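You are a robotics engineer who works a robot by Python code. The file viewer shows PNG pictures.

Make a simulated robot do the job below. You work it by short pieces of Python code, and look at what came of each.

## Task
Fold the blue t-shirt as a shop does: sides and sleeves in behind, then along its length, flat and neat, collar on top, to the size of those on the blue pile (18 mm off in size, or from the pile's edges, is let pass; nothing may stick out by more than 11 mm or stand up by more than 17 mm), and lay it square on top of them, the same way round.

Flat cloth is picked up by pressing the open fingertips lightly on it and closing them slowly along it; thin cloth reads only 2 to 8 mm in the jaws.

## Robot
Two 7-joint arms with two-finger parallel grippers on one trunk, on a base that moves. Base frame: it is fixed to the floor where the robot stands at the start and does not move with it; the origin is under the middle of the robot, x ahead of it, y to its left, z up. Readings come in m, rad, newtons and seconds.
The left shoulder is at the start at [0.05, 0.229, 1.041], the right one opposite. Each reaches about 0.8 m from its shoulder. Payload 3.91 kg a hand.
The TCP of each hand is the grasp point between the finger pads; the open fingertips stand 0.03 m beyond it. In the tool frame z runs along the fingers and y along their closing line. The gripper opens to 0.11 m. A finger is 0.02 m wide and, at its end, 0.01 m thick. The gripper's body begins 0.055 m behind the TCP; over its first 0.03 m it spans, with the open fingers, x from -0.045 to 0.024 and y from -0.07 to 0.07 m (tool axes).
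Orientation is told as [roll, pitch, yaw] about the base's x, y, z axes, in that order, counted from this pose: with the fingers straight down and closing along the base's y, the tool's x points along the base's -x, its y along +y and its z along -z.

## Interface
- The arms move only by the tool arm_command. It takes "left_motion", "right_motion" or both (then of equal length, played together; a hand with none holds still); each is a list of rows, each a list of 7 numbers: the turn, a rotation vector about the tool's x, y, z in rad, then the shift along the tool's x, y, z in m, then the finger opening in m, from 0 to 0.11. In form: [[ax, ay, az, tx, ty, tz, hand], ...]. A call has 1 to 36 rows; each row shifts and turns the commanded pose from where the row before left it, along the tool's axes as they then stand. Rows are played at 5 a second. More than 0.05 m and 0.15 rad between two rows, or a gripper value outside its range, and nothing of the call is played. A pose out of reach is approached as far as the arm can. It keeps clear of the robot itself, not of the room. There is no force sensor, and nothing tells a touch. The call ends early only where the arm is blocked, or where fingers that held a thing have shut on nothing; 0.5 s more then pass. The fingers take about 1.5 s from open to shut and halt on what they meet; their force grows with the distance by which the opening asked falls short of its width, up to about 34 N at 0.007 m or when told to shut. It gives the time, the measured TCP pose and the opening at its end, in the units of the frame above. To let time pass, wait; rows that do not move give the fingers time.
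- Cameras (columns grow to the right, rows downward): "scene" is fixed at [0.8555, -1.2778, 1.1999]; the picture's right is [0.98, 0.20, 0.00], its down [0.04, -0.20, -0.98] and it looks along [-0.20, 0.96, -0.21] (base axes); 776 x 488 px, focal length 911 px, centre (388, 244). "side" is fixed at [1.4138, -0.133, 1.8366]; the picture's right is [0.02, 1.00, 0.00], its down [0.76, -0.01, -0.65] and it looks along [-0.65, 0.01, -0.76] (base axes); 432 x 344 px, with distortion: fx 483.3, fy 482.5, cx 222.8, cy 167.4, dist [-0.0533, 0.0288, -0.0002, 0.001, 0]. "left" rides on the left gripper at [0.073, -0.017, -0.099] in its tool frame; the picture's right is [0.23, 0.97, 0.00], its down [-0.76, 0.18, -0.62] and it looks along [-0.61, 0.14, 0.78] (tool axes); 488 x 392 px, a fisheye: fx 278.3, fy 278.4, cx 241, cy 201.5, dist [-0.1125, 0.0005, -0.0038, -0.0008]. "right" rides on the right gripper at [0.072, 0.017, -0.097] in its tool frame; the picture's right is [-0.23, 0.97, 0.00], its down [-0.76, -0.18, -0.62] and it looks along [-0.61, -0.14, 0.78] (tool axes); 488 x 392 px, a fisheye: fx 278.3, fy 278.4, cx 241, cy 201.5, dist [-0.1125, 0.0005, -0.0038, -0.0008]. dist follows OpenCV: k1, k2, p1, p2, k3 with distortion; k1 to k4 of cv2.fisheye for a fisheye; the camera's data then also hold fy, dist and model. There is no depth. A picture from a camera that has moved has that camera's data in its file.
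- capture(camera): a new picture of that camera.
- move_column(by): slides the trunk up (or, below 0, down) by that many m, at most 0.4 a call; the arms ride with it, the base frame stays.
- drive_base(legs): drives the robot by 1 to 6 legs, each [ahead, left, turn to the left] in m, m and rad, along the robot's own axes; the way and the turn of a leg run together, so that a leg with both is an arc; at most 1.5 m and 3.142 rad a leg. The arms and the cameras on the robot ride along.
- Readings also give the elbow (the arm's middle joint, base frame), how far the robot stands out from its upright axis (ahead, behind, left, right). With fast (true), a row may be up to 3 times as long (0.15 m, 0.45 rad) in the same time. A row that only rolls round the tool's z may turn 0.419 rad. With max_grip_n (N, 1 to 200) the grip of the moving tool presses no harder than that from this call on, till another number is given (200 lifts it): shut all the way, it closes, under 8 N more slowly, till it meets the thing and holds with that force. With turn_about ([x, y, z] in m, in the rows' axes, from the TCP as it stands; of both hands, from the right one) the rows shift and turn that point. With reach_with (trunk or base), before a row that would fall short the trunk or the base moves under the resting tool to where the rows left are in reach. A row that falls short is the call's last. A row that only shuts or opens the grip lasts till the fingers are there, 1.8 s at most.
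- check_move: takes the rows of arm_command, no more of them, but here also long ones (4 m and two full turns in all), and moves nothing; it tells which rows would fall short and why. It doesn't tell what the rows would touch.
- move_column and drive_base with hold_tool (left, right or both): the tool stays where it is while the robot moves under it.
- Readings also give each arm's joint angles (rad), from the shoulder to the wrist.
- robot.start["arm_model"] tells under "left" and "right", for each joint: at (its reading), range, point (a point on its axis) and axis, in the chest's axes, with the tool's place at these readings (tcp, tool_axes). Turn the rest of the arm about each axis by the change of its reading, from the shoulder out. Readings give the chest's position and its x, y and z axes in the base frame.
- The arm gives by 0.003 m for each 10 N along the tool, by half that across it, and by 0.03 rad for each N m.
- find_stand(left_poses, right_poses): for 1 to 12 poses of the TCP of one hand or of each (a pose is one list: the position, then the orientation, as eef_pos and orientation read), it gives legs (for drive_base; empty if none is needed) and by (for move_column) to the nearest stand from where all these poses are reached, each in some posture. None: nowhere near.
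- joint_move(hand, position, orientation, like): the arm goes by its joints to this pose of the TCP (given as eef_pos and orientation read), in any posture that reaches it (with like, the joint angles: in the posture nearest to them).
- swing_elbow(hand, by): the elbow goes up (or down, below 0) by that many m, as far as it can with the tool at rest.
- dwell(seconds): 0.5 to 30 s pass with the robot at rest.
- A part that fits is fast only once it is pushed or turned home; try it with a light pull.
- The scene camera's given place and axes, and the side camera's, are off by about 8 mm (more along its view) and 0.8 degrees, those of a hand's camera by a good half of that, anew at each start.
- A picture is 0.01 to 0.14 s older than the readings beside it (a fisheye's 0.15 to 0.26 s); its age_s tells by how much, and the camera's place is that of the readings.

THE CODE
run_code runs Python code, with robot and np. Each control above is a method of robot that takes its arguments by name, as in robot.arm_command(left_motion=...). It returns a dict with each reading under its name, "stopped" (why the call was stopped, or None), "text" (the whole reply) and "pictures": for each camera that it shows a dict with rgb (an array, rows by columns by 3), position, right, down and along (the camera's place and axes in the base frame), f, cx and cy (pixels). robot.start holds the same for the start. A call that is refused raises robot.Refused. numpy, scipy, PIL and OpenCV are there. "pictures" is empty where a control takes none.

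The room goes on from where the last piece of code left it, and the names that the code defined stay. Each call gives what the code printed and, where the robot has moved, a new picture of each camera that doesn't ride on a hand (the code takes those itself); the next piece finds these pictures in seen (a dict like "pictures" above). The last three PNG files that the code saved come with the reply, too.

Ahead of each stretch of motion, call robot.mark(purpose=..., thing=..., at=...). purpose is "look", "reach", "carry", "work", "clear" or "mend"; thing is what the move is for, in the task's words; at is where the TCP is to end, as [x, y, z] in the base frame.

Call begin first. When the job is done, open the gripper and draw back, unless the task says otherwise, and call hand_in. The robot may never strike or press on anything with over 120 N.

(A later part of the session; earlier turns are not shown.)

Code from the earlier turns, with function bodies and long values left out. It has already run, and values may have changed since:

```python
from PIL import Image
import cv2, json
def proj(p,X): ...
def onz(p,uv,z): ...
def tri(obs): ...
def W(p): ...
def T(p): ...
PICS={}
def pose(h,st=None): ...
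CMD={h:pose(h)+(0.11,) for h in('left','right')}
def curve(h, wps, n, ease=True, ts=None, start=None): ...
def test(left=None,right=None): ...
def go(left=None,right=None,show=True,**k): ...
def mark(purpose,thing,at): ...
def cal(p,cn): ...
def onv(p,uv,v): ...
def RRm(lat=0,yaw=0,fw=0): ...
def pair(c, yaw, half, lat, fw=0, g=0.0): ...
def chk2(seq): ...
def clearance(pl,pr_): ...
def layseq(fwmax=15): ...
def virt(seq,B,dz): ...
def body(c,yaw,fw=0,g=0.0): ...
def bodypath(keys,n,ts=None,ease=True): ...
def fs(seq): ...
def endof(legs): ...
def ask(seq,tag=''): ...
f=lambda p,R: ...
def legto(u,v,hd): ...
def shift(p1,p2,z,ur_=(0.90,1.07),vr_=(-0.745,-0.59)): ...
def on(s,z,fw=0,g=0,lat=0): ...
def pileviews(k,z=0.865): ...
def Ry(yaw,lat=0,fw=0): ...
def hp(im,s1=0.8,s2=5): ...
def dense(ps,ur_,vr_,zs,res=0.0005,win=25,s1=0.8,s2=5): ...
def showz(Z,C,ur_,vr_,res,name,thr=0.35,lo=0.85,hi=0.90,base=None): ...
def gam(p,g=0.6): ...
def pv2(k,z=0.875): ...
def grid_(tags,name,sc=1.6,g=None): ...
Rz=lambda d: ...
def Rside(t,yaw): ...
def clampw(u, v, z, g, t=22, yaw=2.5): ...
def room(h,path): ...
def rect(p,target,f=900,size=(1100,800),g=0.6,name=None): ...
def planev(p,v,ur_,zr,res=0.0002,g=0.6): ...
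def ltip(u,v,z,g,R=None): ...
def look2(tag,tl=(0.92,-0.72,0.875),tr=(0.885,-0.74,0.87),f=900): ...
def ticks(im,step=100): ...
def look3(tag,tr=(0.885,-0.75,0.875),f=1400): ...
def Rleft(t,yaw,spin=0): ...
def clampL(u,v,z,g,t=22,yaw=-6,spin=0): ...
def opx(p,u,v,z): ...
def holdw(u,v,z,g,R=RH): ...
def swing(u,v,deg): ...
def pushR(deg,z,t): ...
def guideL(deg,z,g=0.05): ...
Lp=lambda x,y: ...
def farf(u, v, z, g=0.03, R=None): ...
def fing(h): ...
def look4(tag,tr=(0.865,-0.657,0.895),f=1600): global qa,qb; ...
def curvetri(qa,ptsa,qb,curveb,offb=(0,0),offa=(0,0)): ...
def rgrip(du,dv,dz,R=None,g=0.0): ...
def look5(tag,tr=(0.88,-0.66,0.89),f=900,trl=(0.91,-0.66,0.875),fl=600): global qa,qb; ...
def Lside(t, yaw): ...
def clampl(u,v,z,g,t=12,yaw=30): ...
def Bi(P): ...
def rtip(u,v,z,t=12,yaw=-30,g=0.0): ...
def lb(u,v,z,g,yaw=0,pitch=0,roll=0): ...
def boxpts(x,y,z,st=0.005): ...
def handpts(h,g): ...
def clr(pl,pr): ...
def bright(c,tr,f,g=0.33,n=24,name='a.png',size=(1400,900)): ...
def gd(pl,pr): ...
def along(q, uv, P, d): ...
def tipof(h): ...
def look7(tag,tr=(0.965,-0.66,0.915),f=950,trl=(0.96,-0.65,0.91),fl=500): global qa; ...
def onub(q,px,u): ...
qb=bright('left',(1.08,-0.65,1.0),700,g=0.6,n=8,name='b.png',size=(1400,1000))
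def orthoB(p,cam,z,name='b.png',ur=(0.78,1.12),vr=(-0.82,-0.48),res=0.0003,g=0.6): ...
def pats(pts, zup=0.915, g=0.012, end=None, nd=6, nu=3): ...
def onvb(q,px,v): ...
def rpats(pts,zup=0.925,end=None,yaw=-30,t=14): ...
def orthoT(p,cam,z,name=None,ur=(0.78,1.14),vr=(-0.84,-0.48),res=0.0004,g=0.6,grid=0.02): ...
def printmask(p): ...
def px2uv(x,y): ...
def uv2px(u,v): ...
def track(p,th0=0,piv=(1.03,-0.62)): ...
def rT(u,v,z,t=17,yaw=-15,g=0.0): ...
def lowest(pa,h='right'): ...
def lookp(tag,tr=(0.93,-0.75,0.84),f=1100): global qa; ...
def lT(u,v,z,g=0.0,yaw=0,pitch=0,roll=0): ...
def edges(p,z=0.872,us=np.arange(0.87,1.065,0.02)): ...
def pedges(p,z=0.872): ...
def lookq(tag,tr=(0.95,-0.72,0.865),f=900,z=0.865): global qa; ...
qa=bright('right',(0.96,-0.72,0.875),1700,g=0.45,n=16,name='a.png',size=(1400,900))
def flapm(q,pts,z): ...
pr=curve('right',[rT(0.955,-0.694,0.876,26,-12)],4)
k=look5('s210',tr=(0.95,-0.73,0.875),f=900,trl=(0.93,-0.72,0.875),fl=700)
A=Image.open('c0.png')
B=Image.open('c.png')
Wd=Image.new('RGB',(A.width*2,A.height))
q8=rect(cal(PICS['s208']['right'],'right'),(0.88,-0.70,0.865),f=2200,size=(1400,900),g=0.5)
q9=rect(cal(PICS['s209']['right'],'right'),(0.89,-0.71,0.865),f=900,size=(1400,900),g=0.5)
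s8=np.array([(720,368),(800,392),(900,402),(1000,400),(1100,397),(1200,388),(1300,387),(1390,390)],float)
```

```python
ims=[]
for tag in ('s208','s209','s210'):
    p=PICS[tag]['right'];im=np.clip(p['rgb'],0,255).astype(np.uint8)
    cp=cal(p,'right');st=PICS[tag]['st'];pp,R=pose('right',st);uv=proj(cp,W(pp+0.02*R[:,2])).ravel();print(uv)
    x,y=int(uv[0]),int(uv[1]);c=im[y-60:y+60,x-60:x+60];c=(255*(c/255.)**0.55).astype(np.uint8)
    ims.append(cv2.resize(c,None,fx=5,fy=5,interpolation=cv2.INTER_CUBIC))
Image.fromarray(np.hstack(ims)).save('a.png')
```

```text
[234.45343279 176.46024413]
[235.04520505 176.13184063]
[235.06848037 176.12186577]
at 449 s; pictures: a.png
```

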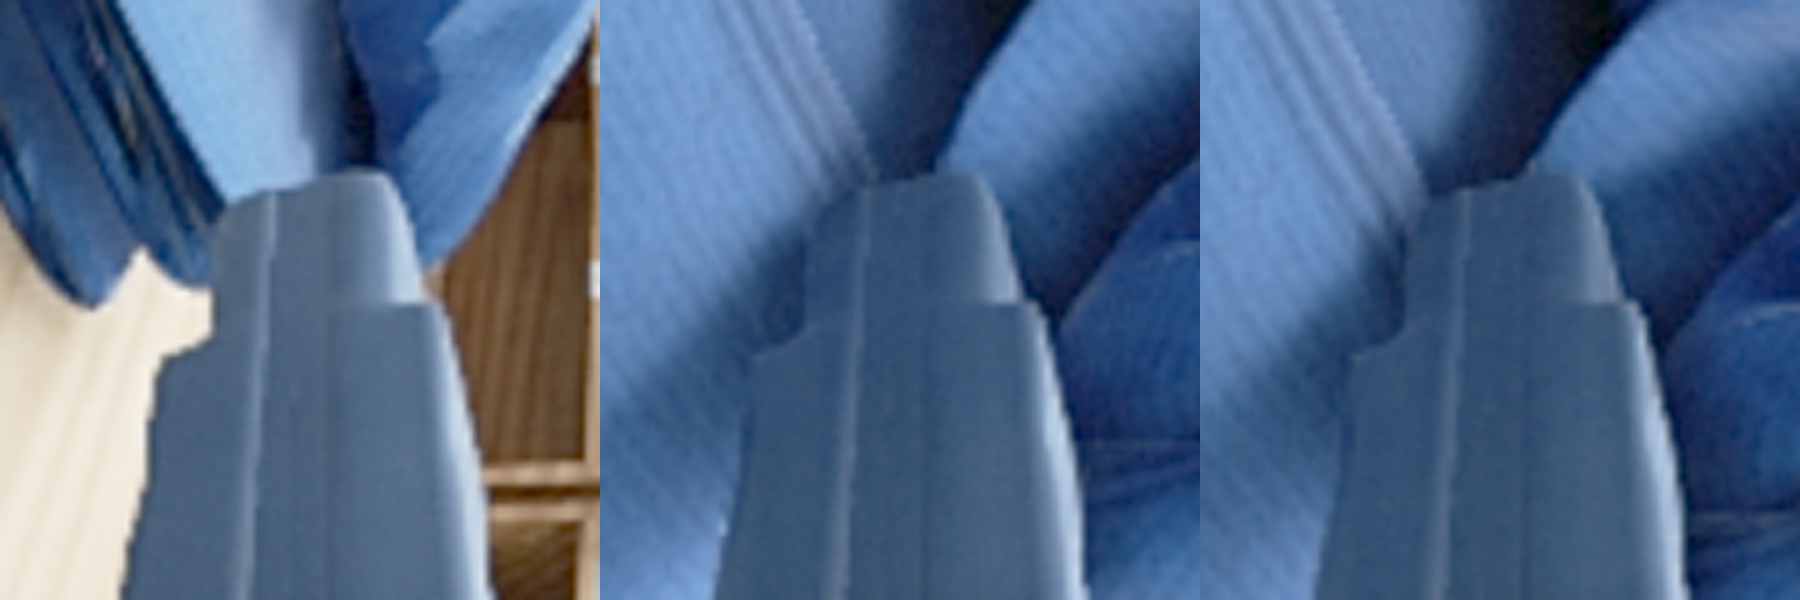

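```python
pr=curve('right',[rT(0.955,-0.695,0.872,26,-12)],2,ease=False)
pr+=curve('right',[rT(0.955,-0.686,0.872,26,-12)],4,start=pr[-1])
r=go(None,pr)
k=look5('s211',tr=(0.95,-0.73,0.875),f=900,trl=(0.93,-0.72,0.875),fl=700)
qa=rect(cal(k['right'],'right'),(0.90,-0.71,0.865),f=800,size=(1400,900),g=0.5);Image.fromarray(ticks(qa['rgb'])).save('a.png')
c1=orthoT(k['left'],'left',0.861,name='c.png',ur=(0.80,1.10),vr=(-0.82,-0.52),res=0.00027,grid=0.01,g=0.7)
print(tipof('right'))
```

```text
t 450.1 stopped None base [ 0.4772 -0.5189] -0.0726 chest [ 0.4741 -0.5157  1.0414]
  left [ 0.9168 -0.6652  1.0034] [  5.9   6.  176.9] grip 0.0046 q [1.979, -0.077, -1.62, 1.211, -1.237, 1.515, 1.307] elb [ 0.82  -0.356  1.163]
  right [ 0.95   -0.7131  0.8867] [ 64.    0.  -11.7] grip 0.0 q [1.909, 0.962, -2.271, 1.688, -0.054, 0.735, 2.985] elb [ 0.671 -1.006  1.093]
  err right [ 0.6 -0.7  1.5] mm [-0.    0.    0.33]
["right joints allow a turn about the tool's z of: [0.175, -6.283]"]
[ 0.95547156 -0.68669881  0.87354858]
at 451 s; pictures: scene, side, b.png, a.png, c.png
```

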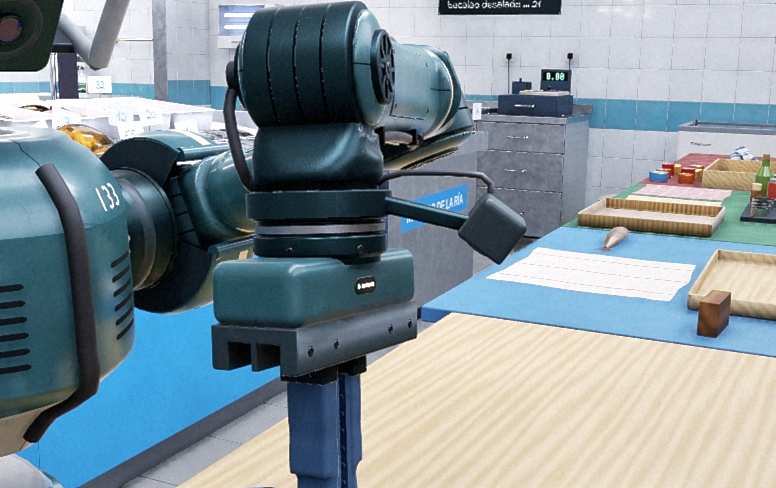

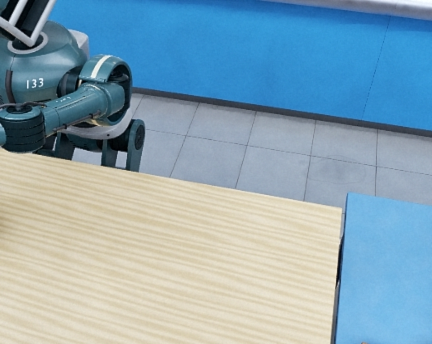

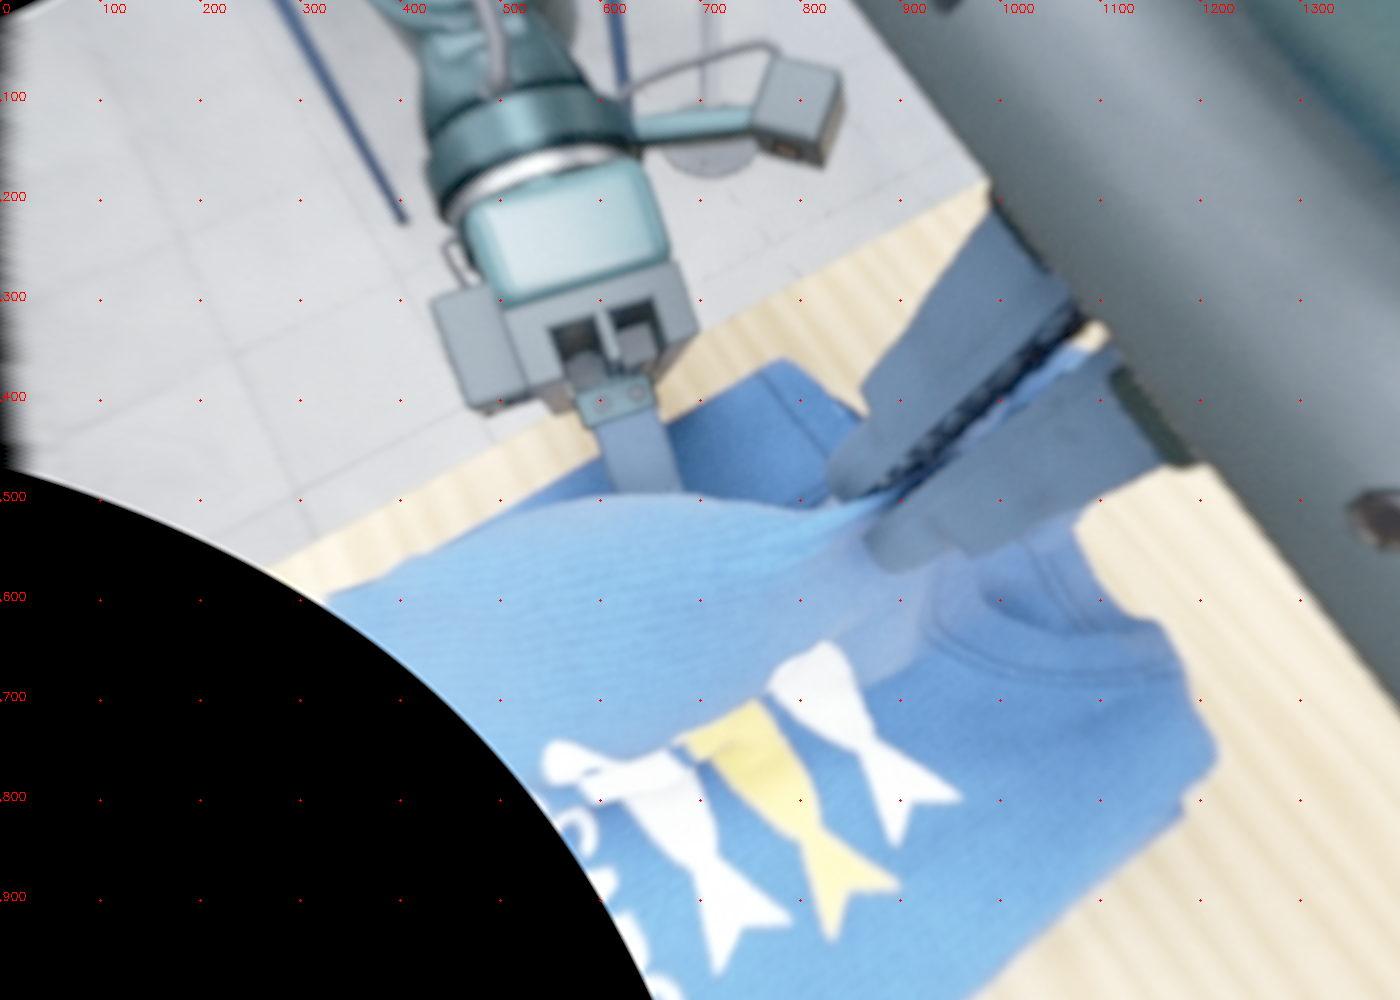

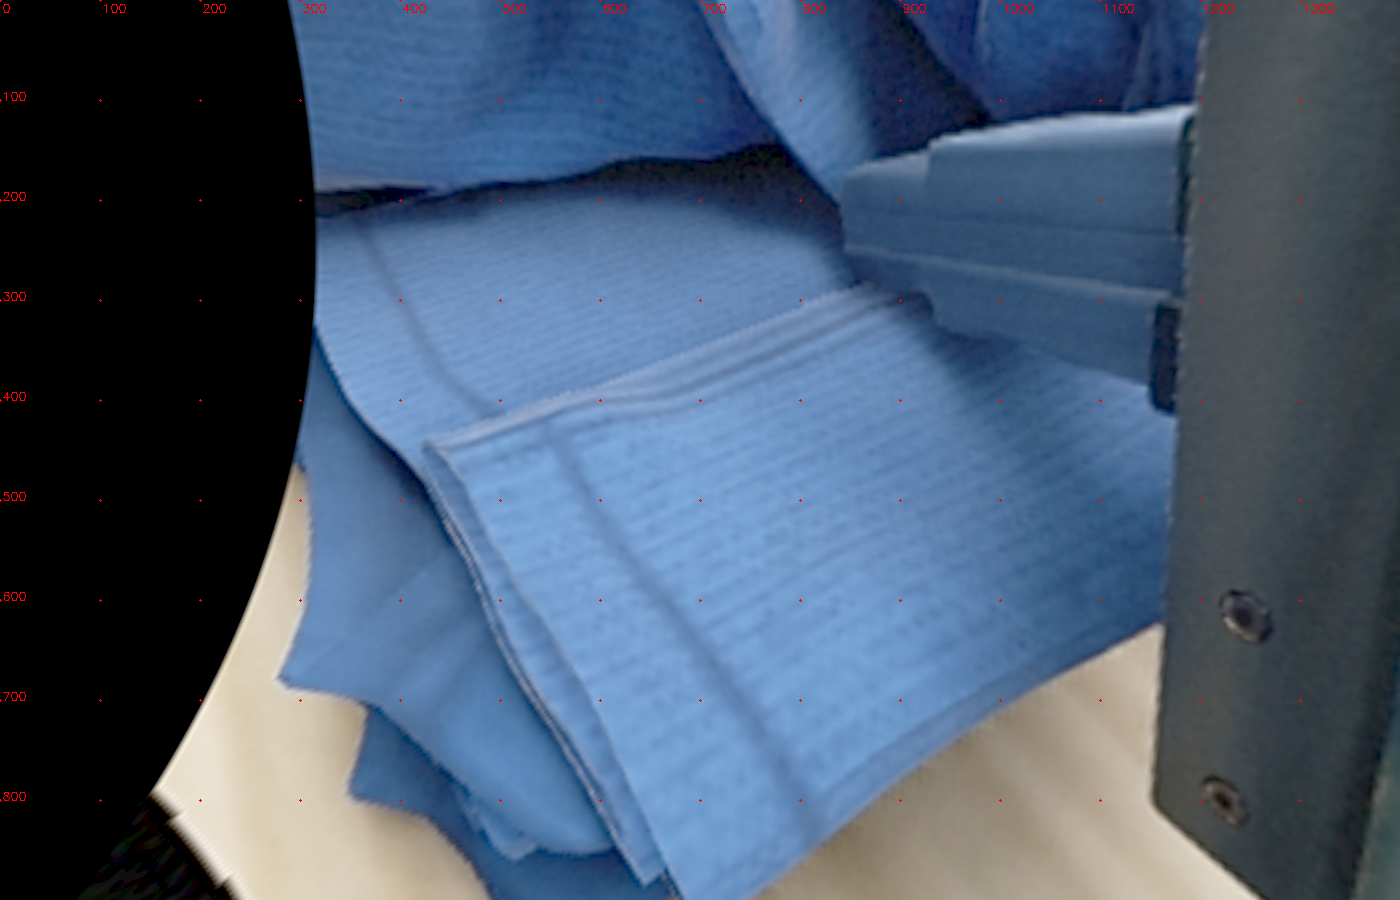

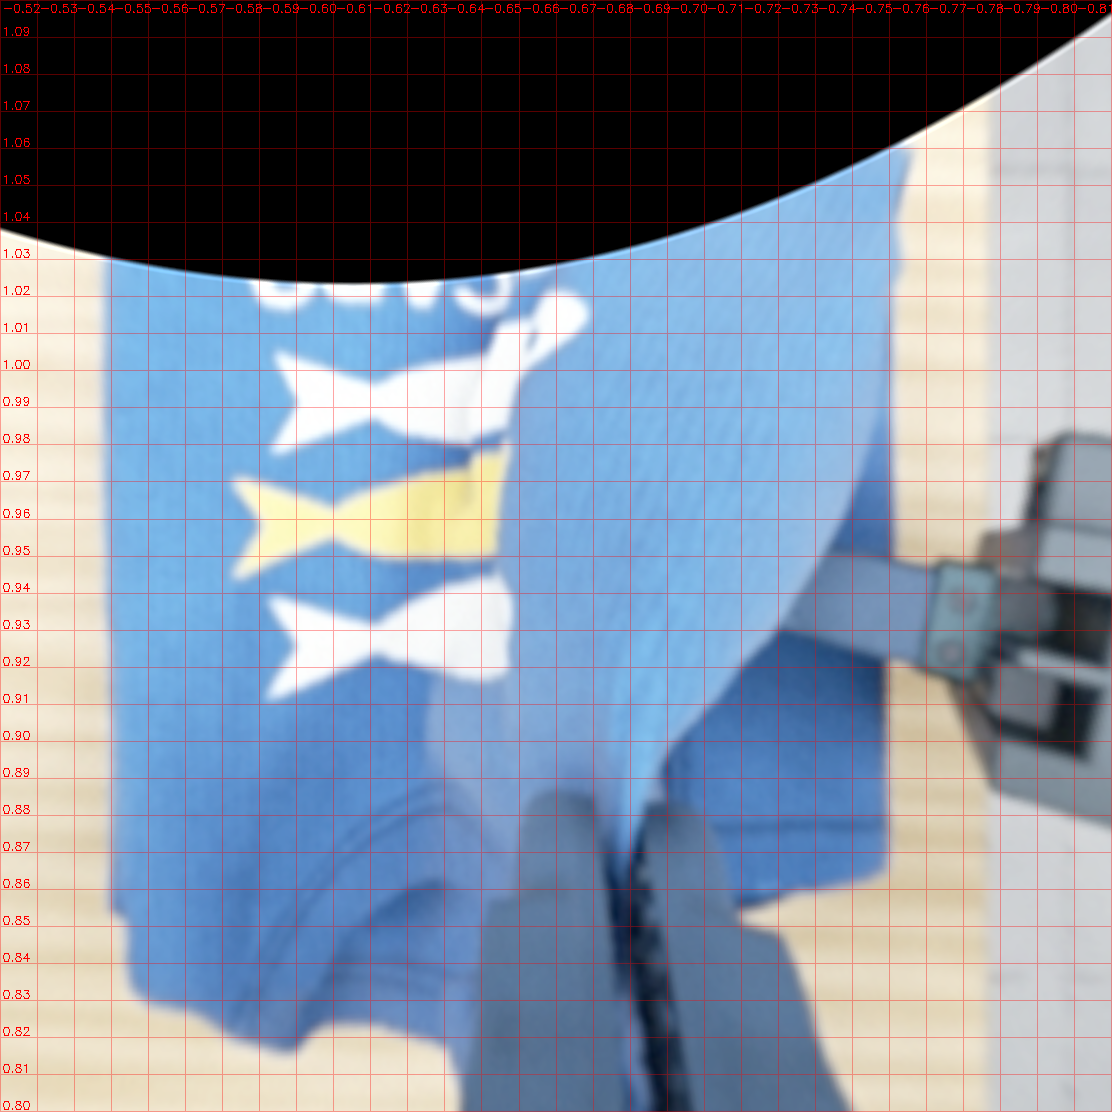

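```python
flapm(qa,[(425,443),(600,385),(750,327),(860,283)],0.866)
flapm(qa,[(750,897),(950,742),(1155,628)],0.860)
ims=[]
for tag in ('s209','s210','s211'):
    p=PICS[tag]['right'];im=np.clip(p['rgb'],0,255).astype(np.uint8)
    x,y=215,176;c=im[y-50:y+70,x-50:x+50];c=(255*np.clip(c/255.*1.6,0,1)**0.6).astype(np.uint8)
    ims.append(cv2.resize(c,None,fx=6,fy=6,interpolation=cv2.INTER_CUBIC))
Image.fromarray(np.hstack(ims)).save('a.png')
```

```text
[[0.866, -0.688], [0.894, -0.69], [0.923, -0.691], [0.947, -0.691]]
[[0.873, -0.763], [0.902, -0.762], [0.936, -0.765]]
at 451 s; pictures: a.png
```

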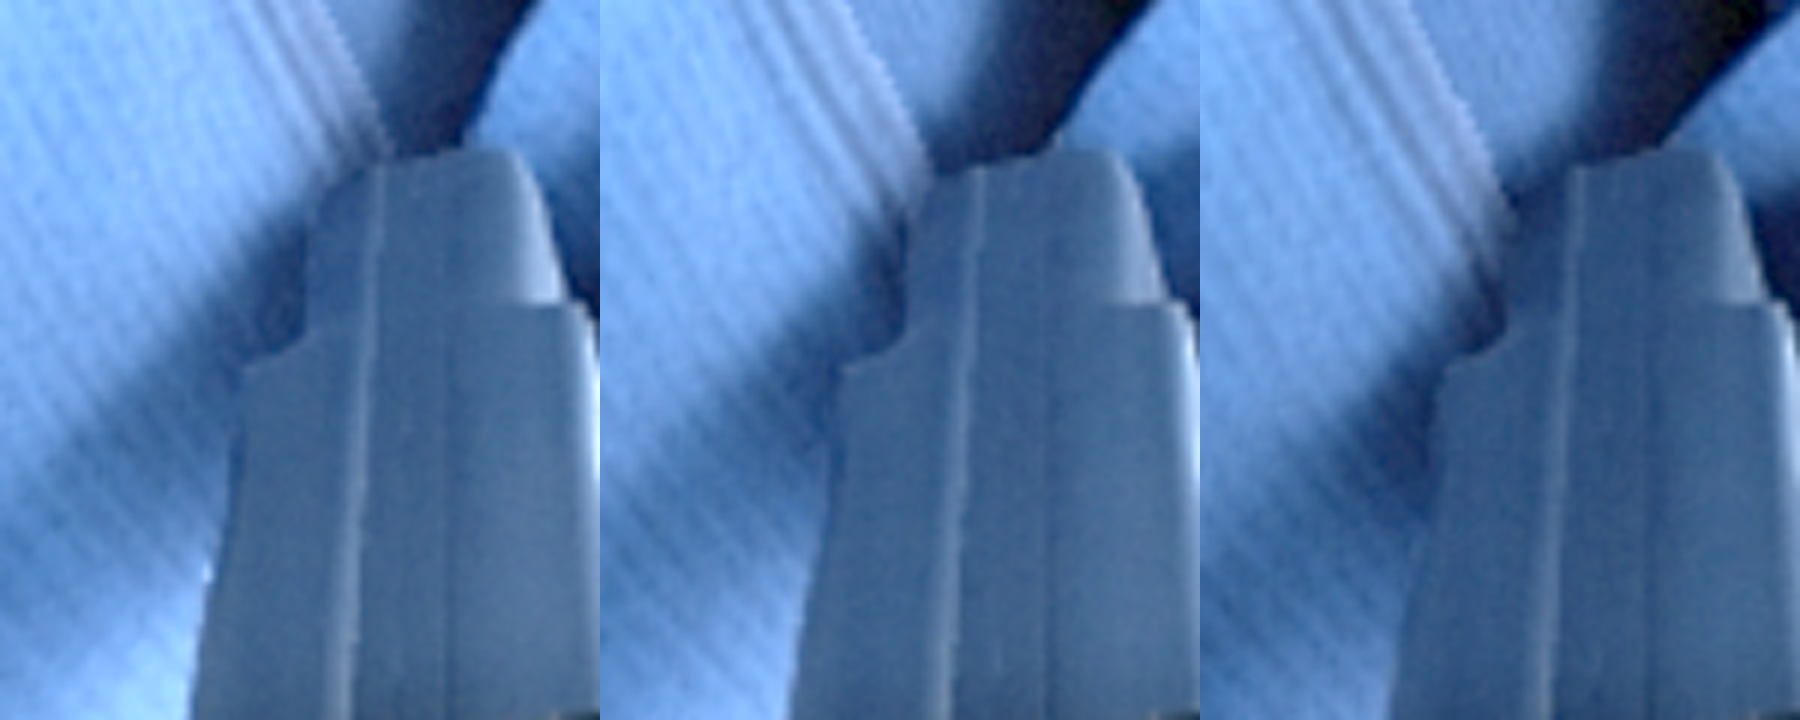

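```python
p=PICS['s211']['right'];cp=cal(p,'right');pp,R=pose('right',PICS['s211']['st'])
print('cam',T(cp['position']))
q=rect(cp,pp+0.015*R[:,2],f=2200,size=(1400,1000),g=0.45);im=q['rgb'].copy()
def line(a,b,col):
    A=proj(q,W(a)).ravel();B=proj(q,W(b)).ravel();cv2.line(im,tuple(int(x) for x in A),tuple(int(x) for x in B),col,1)
tp=lambda x,y,z: pp+R@np.array([x,y,z])
for x in(-0.01,0.01):
    for y in(-0.01,0,0.01): line(tp(x,y,0.03),tp(x,y,0.005),(255,0,0) if x>0 else (255,255,0))
    line(tp(x,-0.01,0.03),tp(x,0.01,0.03),(255,0,0) if x>0 else (255,255,0))
for y in(-0.01,0.01): line(tp(-0.01,y,0.03),tp(0.01,y,0.03),(0,255,0))
Image.fromarray(ticks(im)).save('a.png')
print(tp(0.01,-0.01,0.03),tp(-0.01,-0.01,0.03))
# seam height again, using s208 and s211
q11=rect(cp,(0.90,-0.71,0.865),f=800,size=(1400,900),g=0.5)
for p9 in [(425,443),(600,385),(750,327),(860,283)]:
    best=None
    for z in np.arange(0.855,0.88,0.0002):
        X=onz(q11,p9,z).ravel();uv=proj(q8,X).ravel();d=abs(uv[1]-np.interp(uv[0],s8[:,0],s8[:,1]))
        if best is None or d<best[0]:best=(d,T(X).round(4))
    print(p9,best)
```

```text
cam [ 0.85590493 -0.77981467  0.95127678]
[ 0.94479164 -0.68896973  0.86456068] [ 0.9643784  -0.69301434  0.86456068]
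(425, 443) (np.float64(0.4750952258538632), array([ 0.8647, -0.697 ,  0.8746]))
(600, 385) (np.float64(0.1455316689089159), array([ 0.8919, -0.6943,  0.87  ]))
(750, 327) (np.float64(0.33241601105765994), array([ 0.9218, -0.6916,  0.867 ]))
(860, 283) (np.float64(0.023662896666735378), array([ 0.9448, -0.6928,  0.8682]))
at 451 s; pictures: a.png
```

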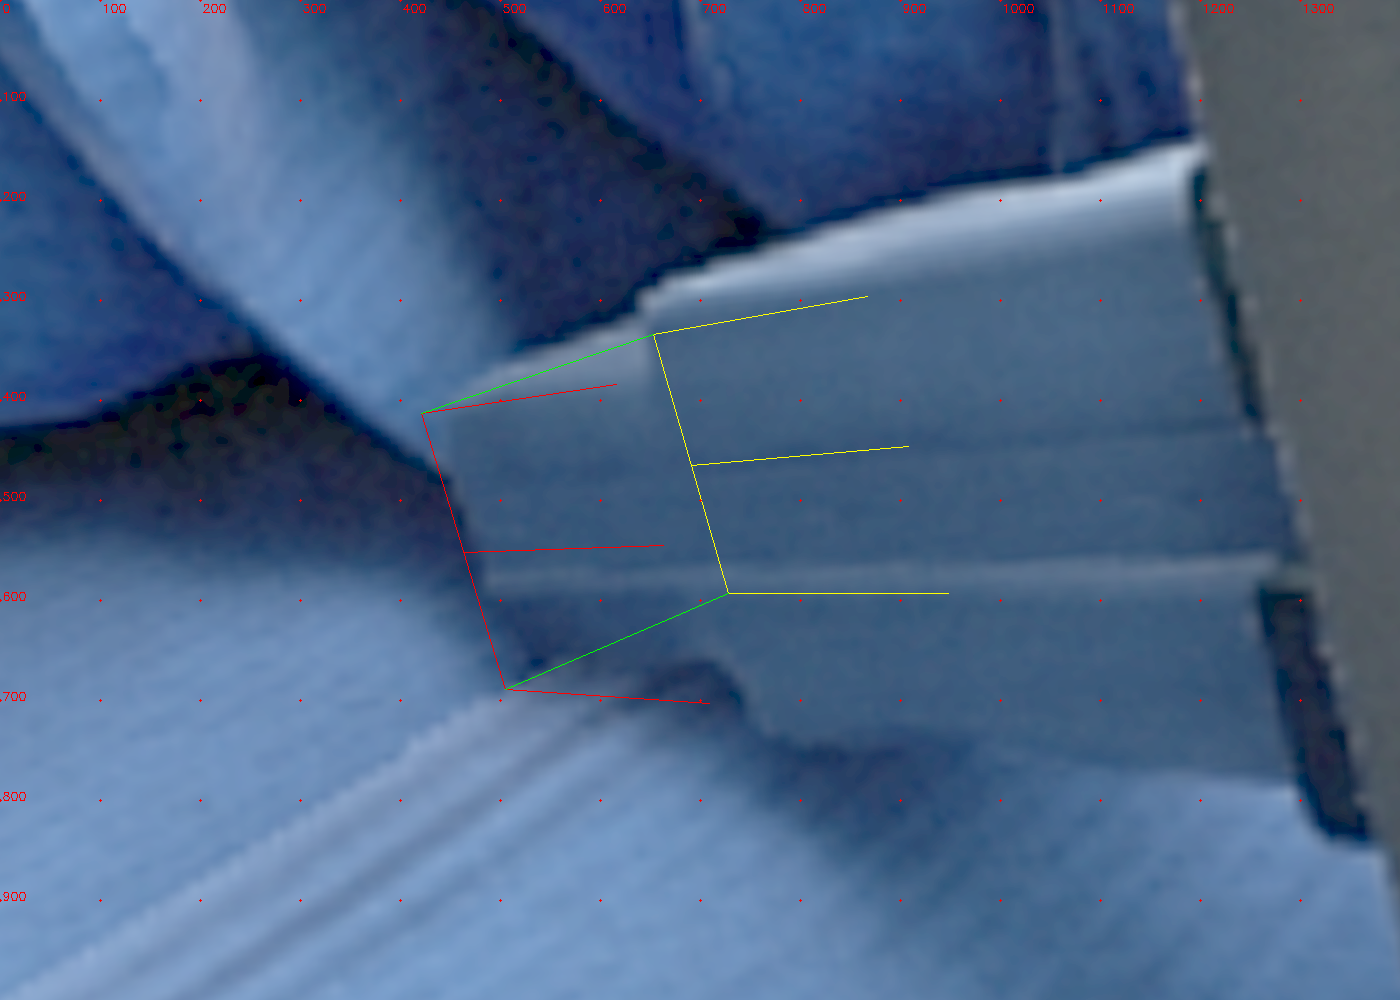

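```python
pr=curve('right',[rT(0.955,-0.690,0.880,26,-12),rT(0.955,-0.705,0.880,26,-12),rT(0.955,-0.708,0.868,26,-12)],7)
pr+=curve('right',[rT(0.955,-0.696,0.868,26,-12)],5,start=pr[-1])
print(test(None,pr)[:60],lowest(pr))
r=go(None,pr)
k=look5('s212',tr=(0.95,-0.73,0.875),f=900,trl=(0.93,-0.72,0.875),fl=700)
qa=rect(cal(k['right'],'right'),(0.90,-0.71,0.865),f=800,size=(1400,900),g=0.5);Image.fromarray(ticks(qa['rgb'])).save('a.png')
c1=orthoT(k['left'],'left',0.861,name='c.png',ur=(0.80,1.10),vr=(-0.82,-0.52),res=0.00027,grid=0.01,g=0.7)
print(tipof('right'))
```

```text
every row is in reach [0.85, 0.854, 0.854, 0.854, 0.853, 0.847, 0.842, 0.842, 0.842, 0.842, 0.842, 0.842]
t 453.5 stopped None base [ 0.4772 -0.5189] -0.0726 chest [ 0.4737 -0.5159  1.0415]
  left [ 0.9164 -0.6653  1.0036] [  5.9   6.1 176.9] grip 0.0046 q [1.979, -0.077, -1.62, 1.211, -1.237, 1.513, 1.307] elb [ 0.82  -0.356  1.163]
  right [ 0.9503 -0.7244  0.8843] [ 64.2  -0.2 -11.9] grip 0.0 q [1.901, 0.981, -2.269, 1.669, -0.058, 0.763, 2.971] elb [ 0.667 -1.01   1.089]
  err right [ 0.9 -2.   3.1] mm [ 0.19 -0.22  0.1 ]
["right joints allow a turn about the tool's z of: [0.175, -6.283]"]
[ 0.95588009 -0.69793354  0.87125659]
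at 453 s; pictures: scene, side, b.png, a.png, c.png
```

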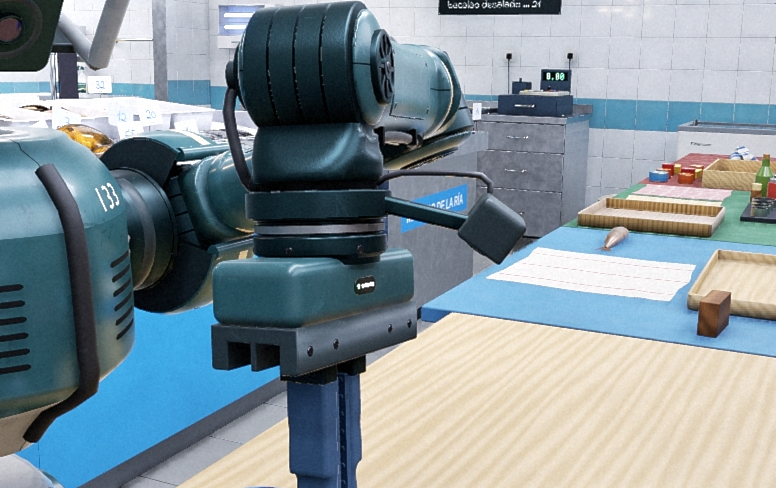

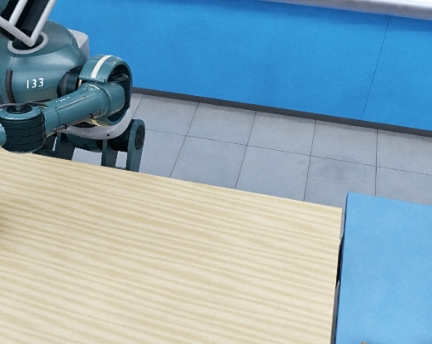

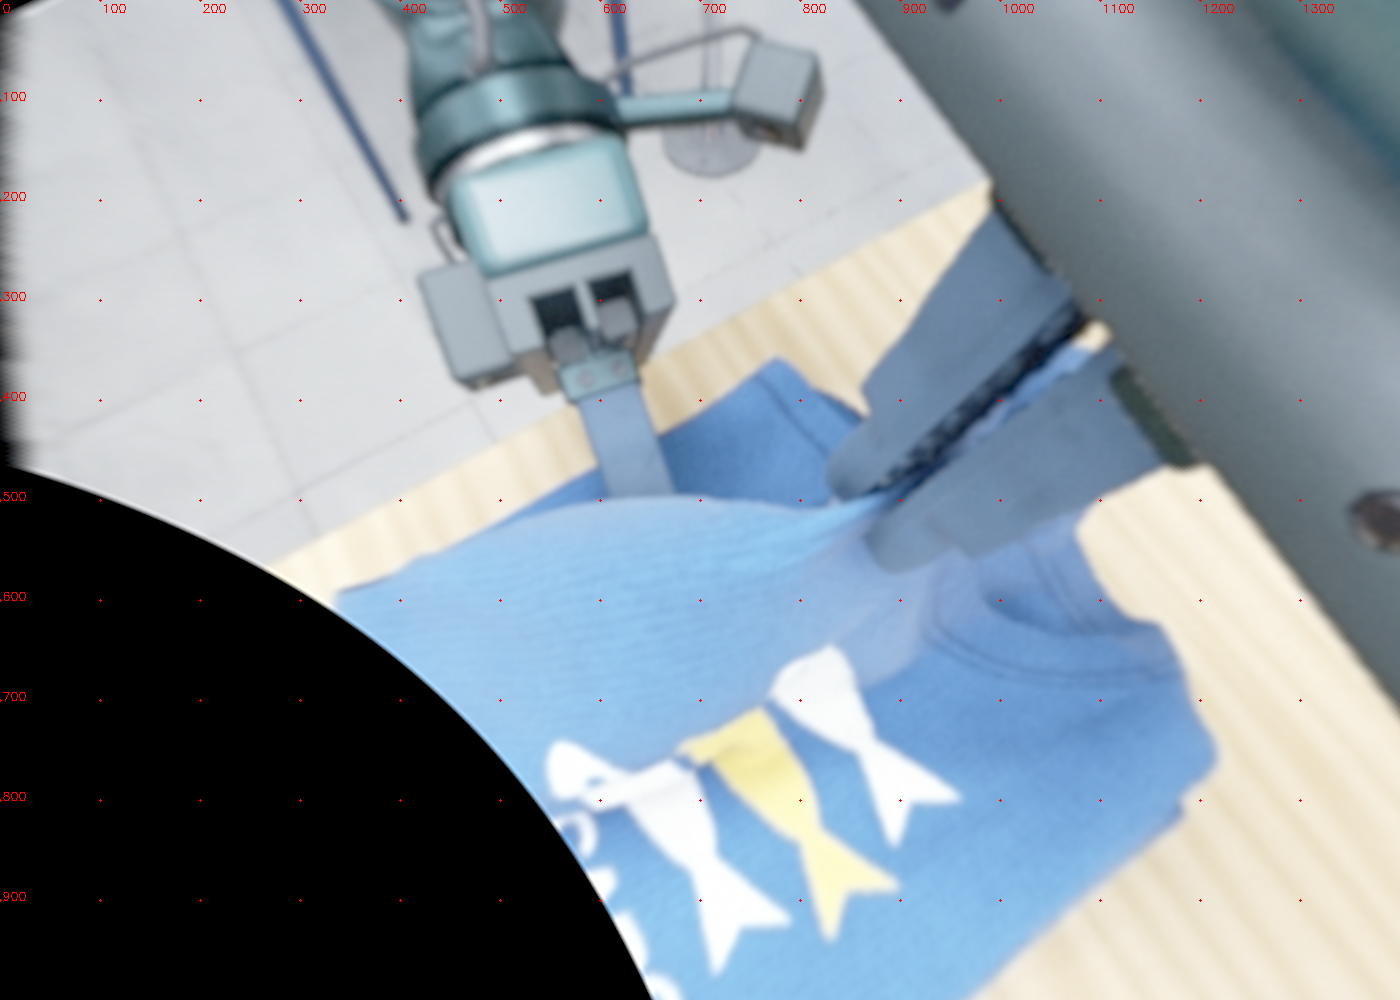

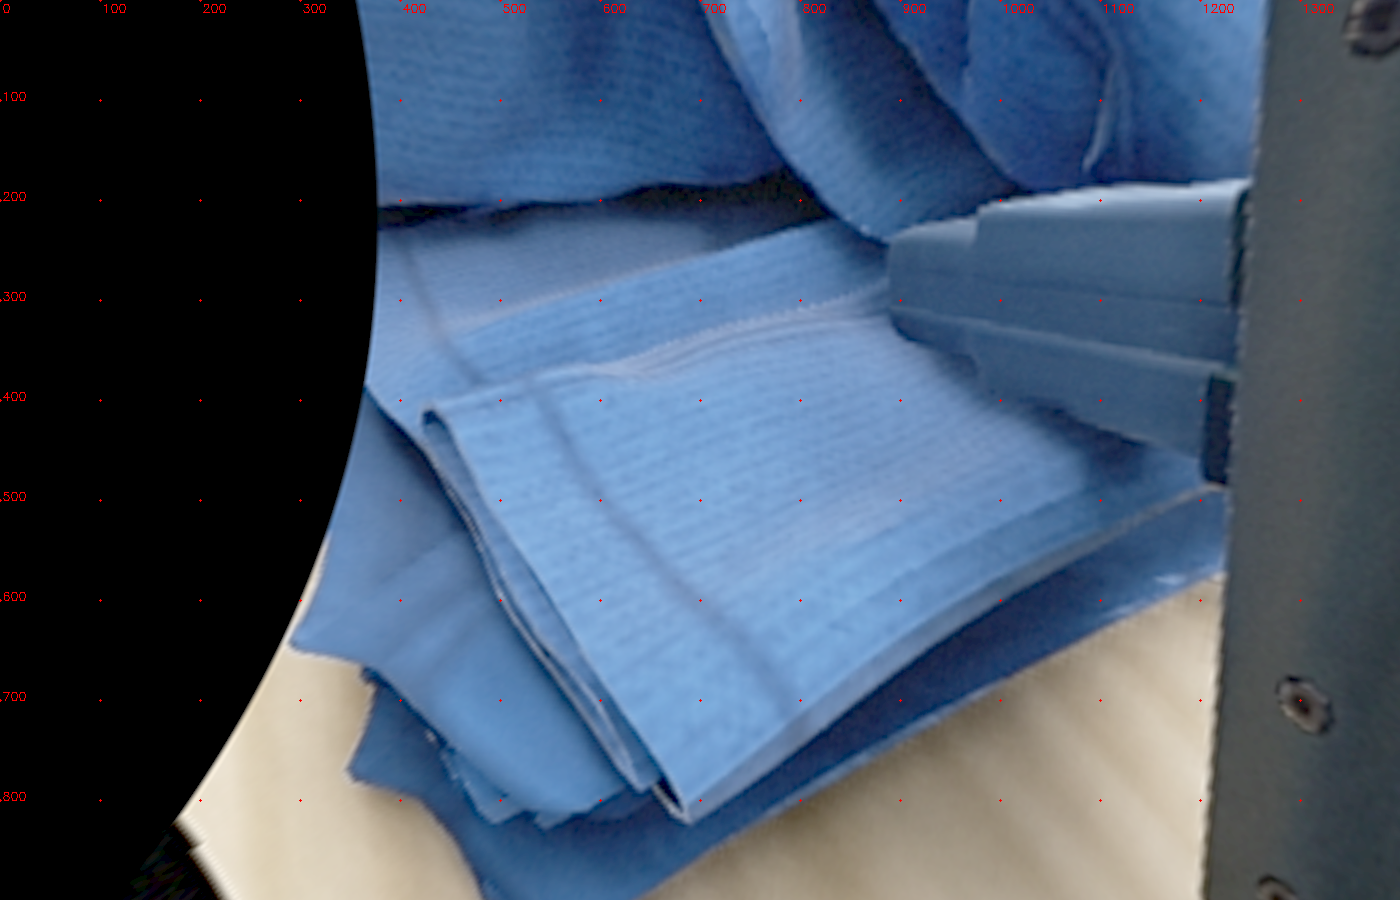

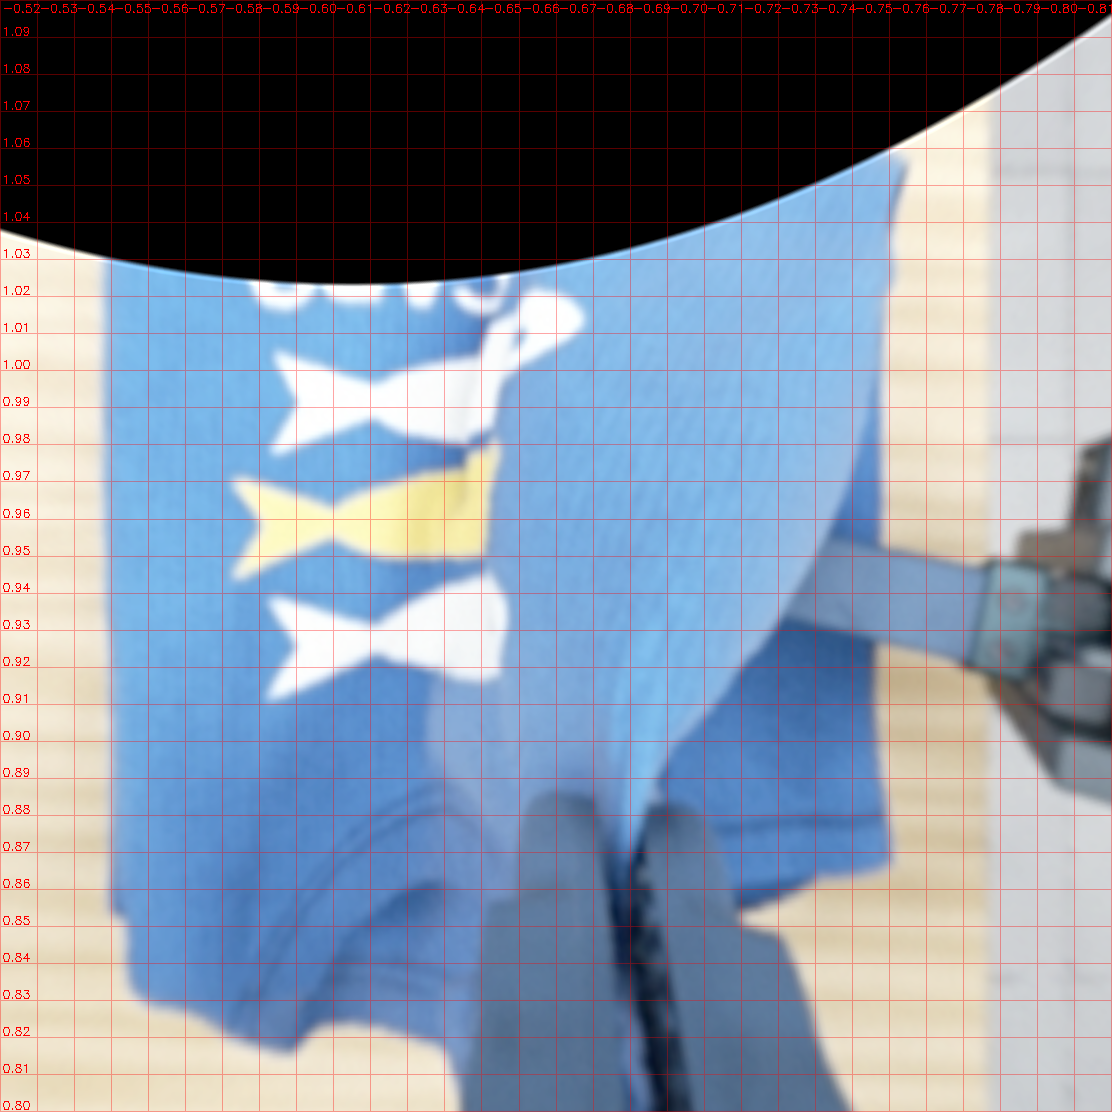

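```python
print('leftcam',T(cal(k['left'],'left')['position']),'rightcam',T(qa['position']))
for z in (0.862,0.867,0.872): print(z,end=' fold ');flapm(qa,[(690,820),(850,692),(1000,588),(1200,490)],z)
for z in (0.864,0.868): print(z,end=' seam ');flapm(qa,[(425,412),(600,368),(750,315),(885,285)],z)
for z in (0.866,0.872,0.878): print(z,end=' ridge ');flapm(qa,[(450,330),(600,285),(700,255),(830,218)],z)
print('box tips');flapm(q11,[(278,681)],0.856);flapm(qa,[(290,646)],0.856);flapm(q11,[(349,795)],0.815);flapm(qa,[(348,775)],0.815)
def foldR(pl,z,us=np.arange(0.87,1.03,0.02)):
    E=edges(pl,z);return E
E=pedges(k['left'],0.868)
E=pedges(PICS['s211']['left'],0.861)
```

```text
leftcam [ 0.97731956 -0.64564141  1.10696937] rightcam [ 0.85569223 -0.79097496  0.94873915]
0.862 fold [[0.872, -0.758], [0.897, -0.754], [0.924, -0.751], [0.964, -0.752]]
0.867 fold [[0.871, -0.76], [0.894, -0.756], [0.92, -0.753], [0.958, -0.754]]
0.872 fold [[0.87, -0.762], [0.892, -0.758], [0.916, -0.756], [0.952, -0.756]]
0.864 seam [[0.865, -0.679], [0.895, -0.681], [0.928, -0.68], [0.958, -0.683]]
0.868 seam [[0.864, -0.684], [0.893, -0.687], [0.924, -0.685], [0.953, -0.688]]
0.866 ridge [[0.875, -0.66], [0.905, -0.658], [0.929, -0.657], [0.963, -0.657]]
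0.872 ridge [[0.873, -0.669], [0.902, -0.668], [0.923, -0.667], [0.955, -0.666]]
0.878 ridge [[0.872, -0.679], [0.898, -0.678], [0.918, -0.677], [0.947, -0.676]]
box tips
[[0.836, -0.709]]
[[0.837, -0.709]]
[[0.833, -0.706]]
[[0.833, -0.706]]
u     [0.87 0.89 0.91 0.93 0.95 0.97 0.99 1.01 1.03 1.05]
left  [-552. -552. -552. -552. -551. -550. -550. -550. -575. -575.]
right [-757. -756. -753. -840. -768. -755. -755. -755. -758. -735.]
width [204. 203. 201. 288. 218. 205. 205. 205. 183. 160.]
u     [0.87 0.89 0.91 0.93 0.95 0.97 0.99 1.01 1.03 1.05]
left  [-550. -550. -550. -549. -548. -548. -548. -548. -575. -575.]
right [-760. -760. -759. -809. -762. -762. -761. -761. -763. -764.]
width [210. 210. 210. 260. 214. 214. 214. 214. 188. 190.]
at 453 s; pictures: none, as the robot has not moved
```

```python
pr=curve('right',[rT(0.955,-0.693,0.869,26,-12)],2,ease=False)
pr+=curve('right',[rT(0.955,-0.696,0.889,26,-12),rT(0.925,-0.706,0.896,26,-12),rT(0.89,-0.706,0.892,26,-12)],9,start=pr[-1])
print(test(None,pr)[:160],lowest(pr),clr([CMD['left']]*len(pr),pr))
if test(None,pr).startswith('every'):
    mark('mend','blue t-shirt: draw its right side flap in',pr[-1][0])
    r=go(None,pr)
    k=look5('s213',tr=(0.93,-0.71,0.875),f=900,trl=(0.93,-0.72,0.875),fl=700)
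    c1=orthoT(k['left'],'left',0.864,name='c.png',ur=(0.80,1.10),vr=(-0.82,-0.52),res=0.00027,grid=0.01,g=0.7)
    E=pedges(k['left'],0.864)
```

```text
every row is in reach [0.843, 0.843, 0.85, 0.861, 0.866, 0.869, 0.87, 0.87, 0.869, 0.868, 0.866] [0.056, 0.054, 0.053, 0.05, 0.052, 0.057, 0.061, 0.064, 0.066, 0.068, 0.07]
t 456.0 stopped None base [ 0.4772 -0.5189] -0.0726 chest [ 0.4741 -0.5158  1.0415]
  left [ 0.9168 -0.6652  1.0034] [  5.9   6.  176.9] grip 0.0046 q [1.979, -0.077, -1.62, 1.211, -1.237, 1.515, 1.307] elb [ 0.82  -0.355  1.163]
  right [ 0.8848 -0.7325  0.9061] [ 64.   -0.1 -11.8] grip 0.0 q [2.175, 1.15, -2.485, 1.936, -0.127, 0.71, 3.03] elb [ 0.608 -1.034  1.107]
  err right [ 0.5 -0.1  0.9] mm [-0.02 -0.11  0.16]
["right joints allow a turn about the tool's z of: [0.0, -6.283]"]
u     [0.87 0.89 0.91 0.93 0.95 0.97 0.99 1.01 1.03 1.05]
left  [-551. -551. -550. -550. -549. -548. -548. -549. -575. -575.]
right [-792. -756. -755. -755. -756. -756. -756. -756. -759. -735.]
width [242. 206. 204. 205. 207. 208. 208. 208. 184. 160.]
at 456 s; pictures: scene, side, a.png, b.png, c.png
```

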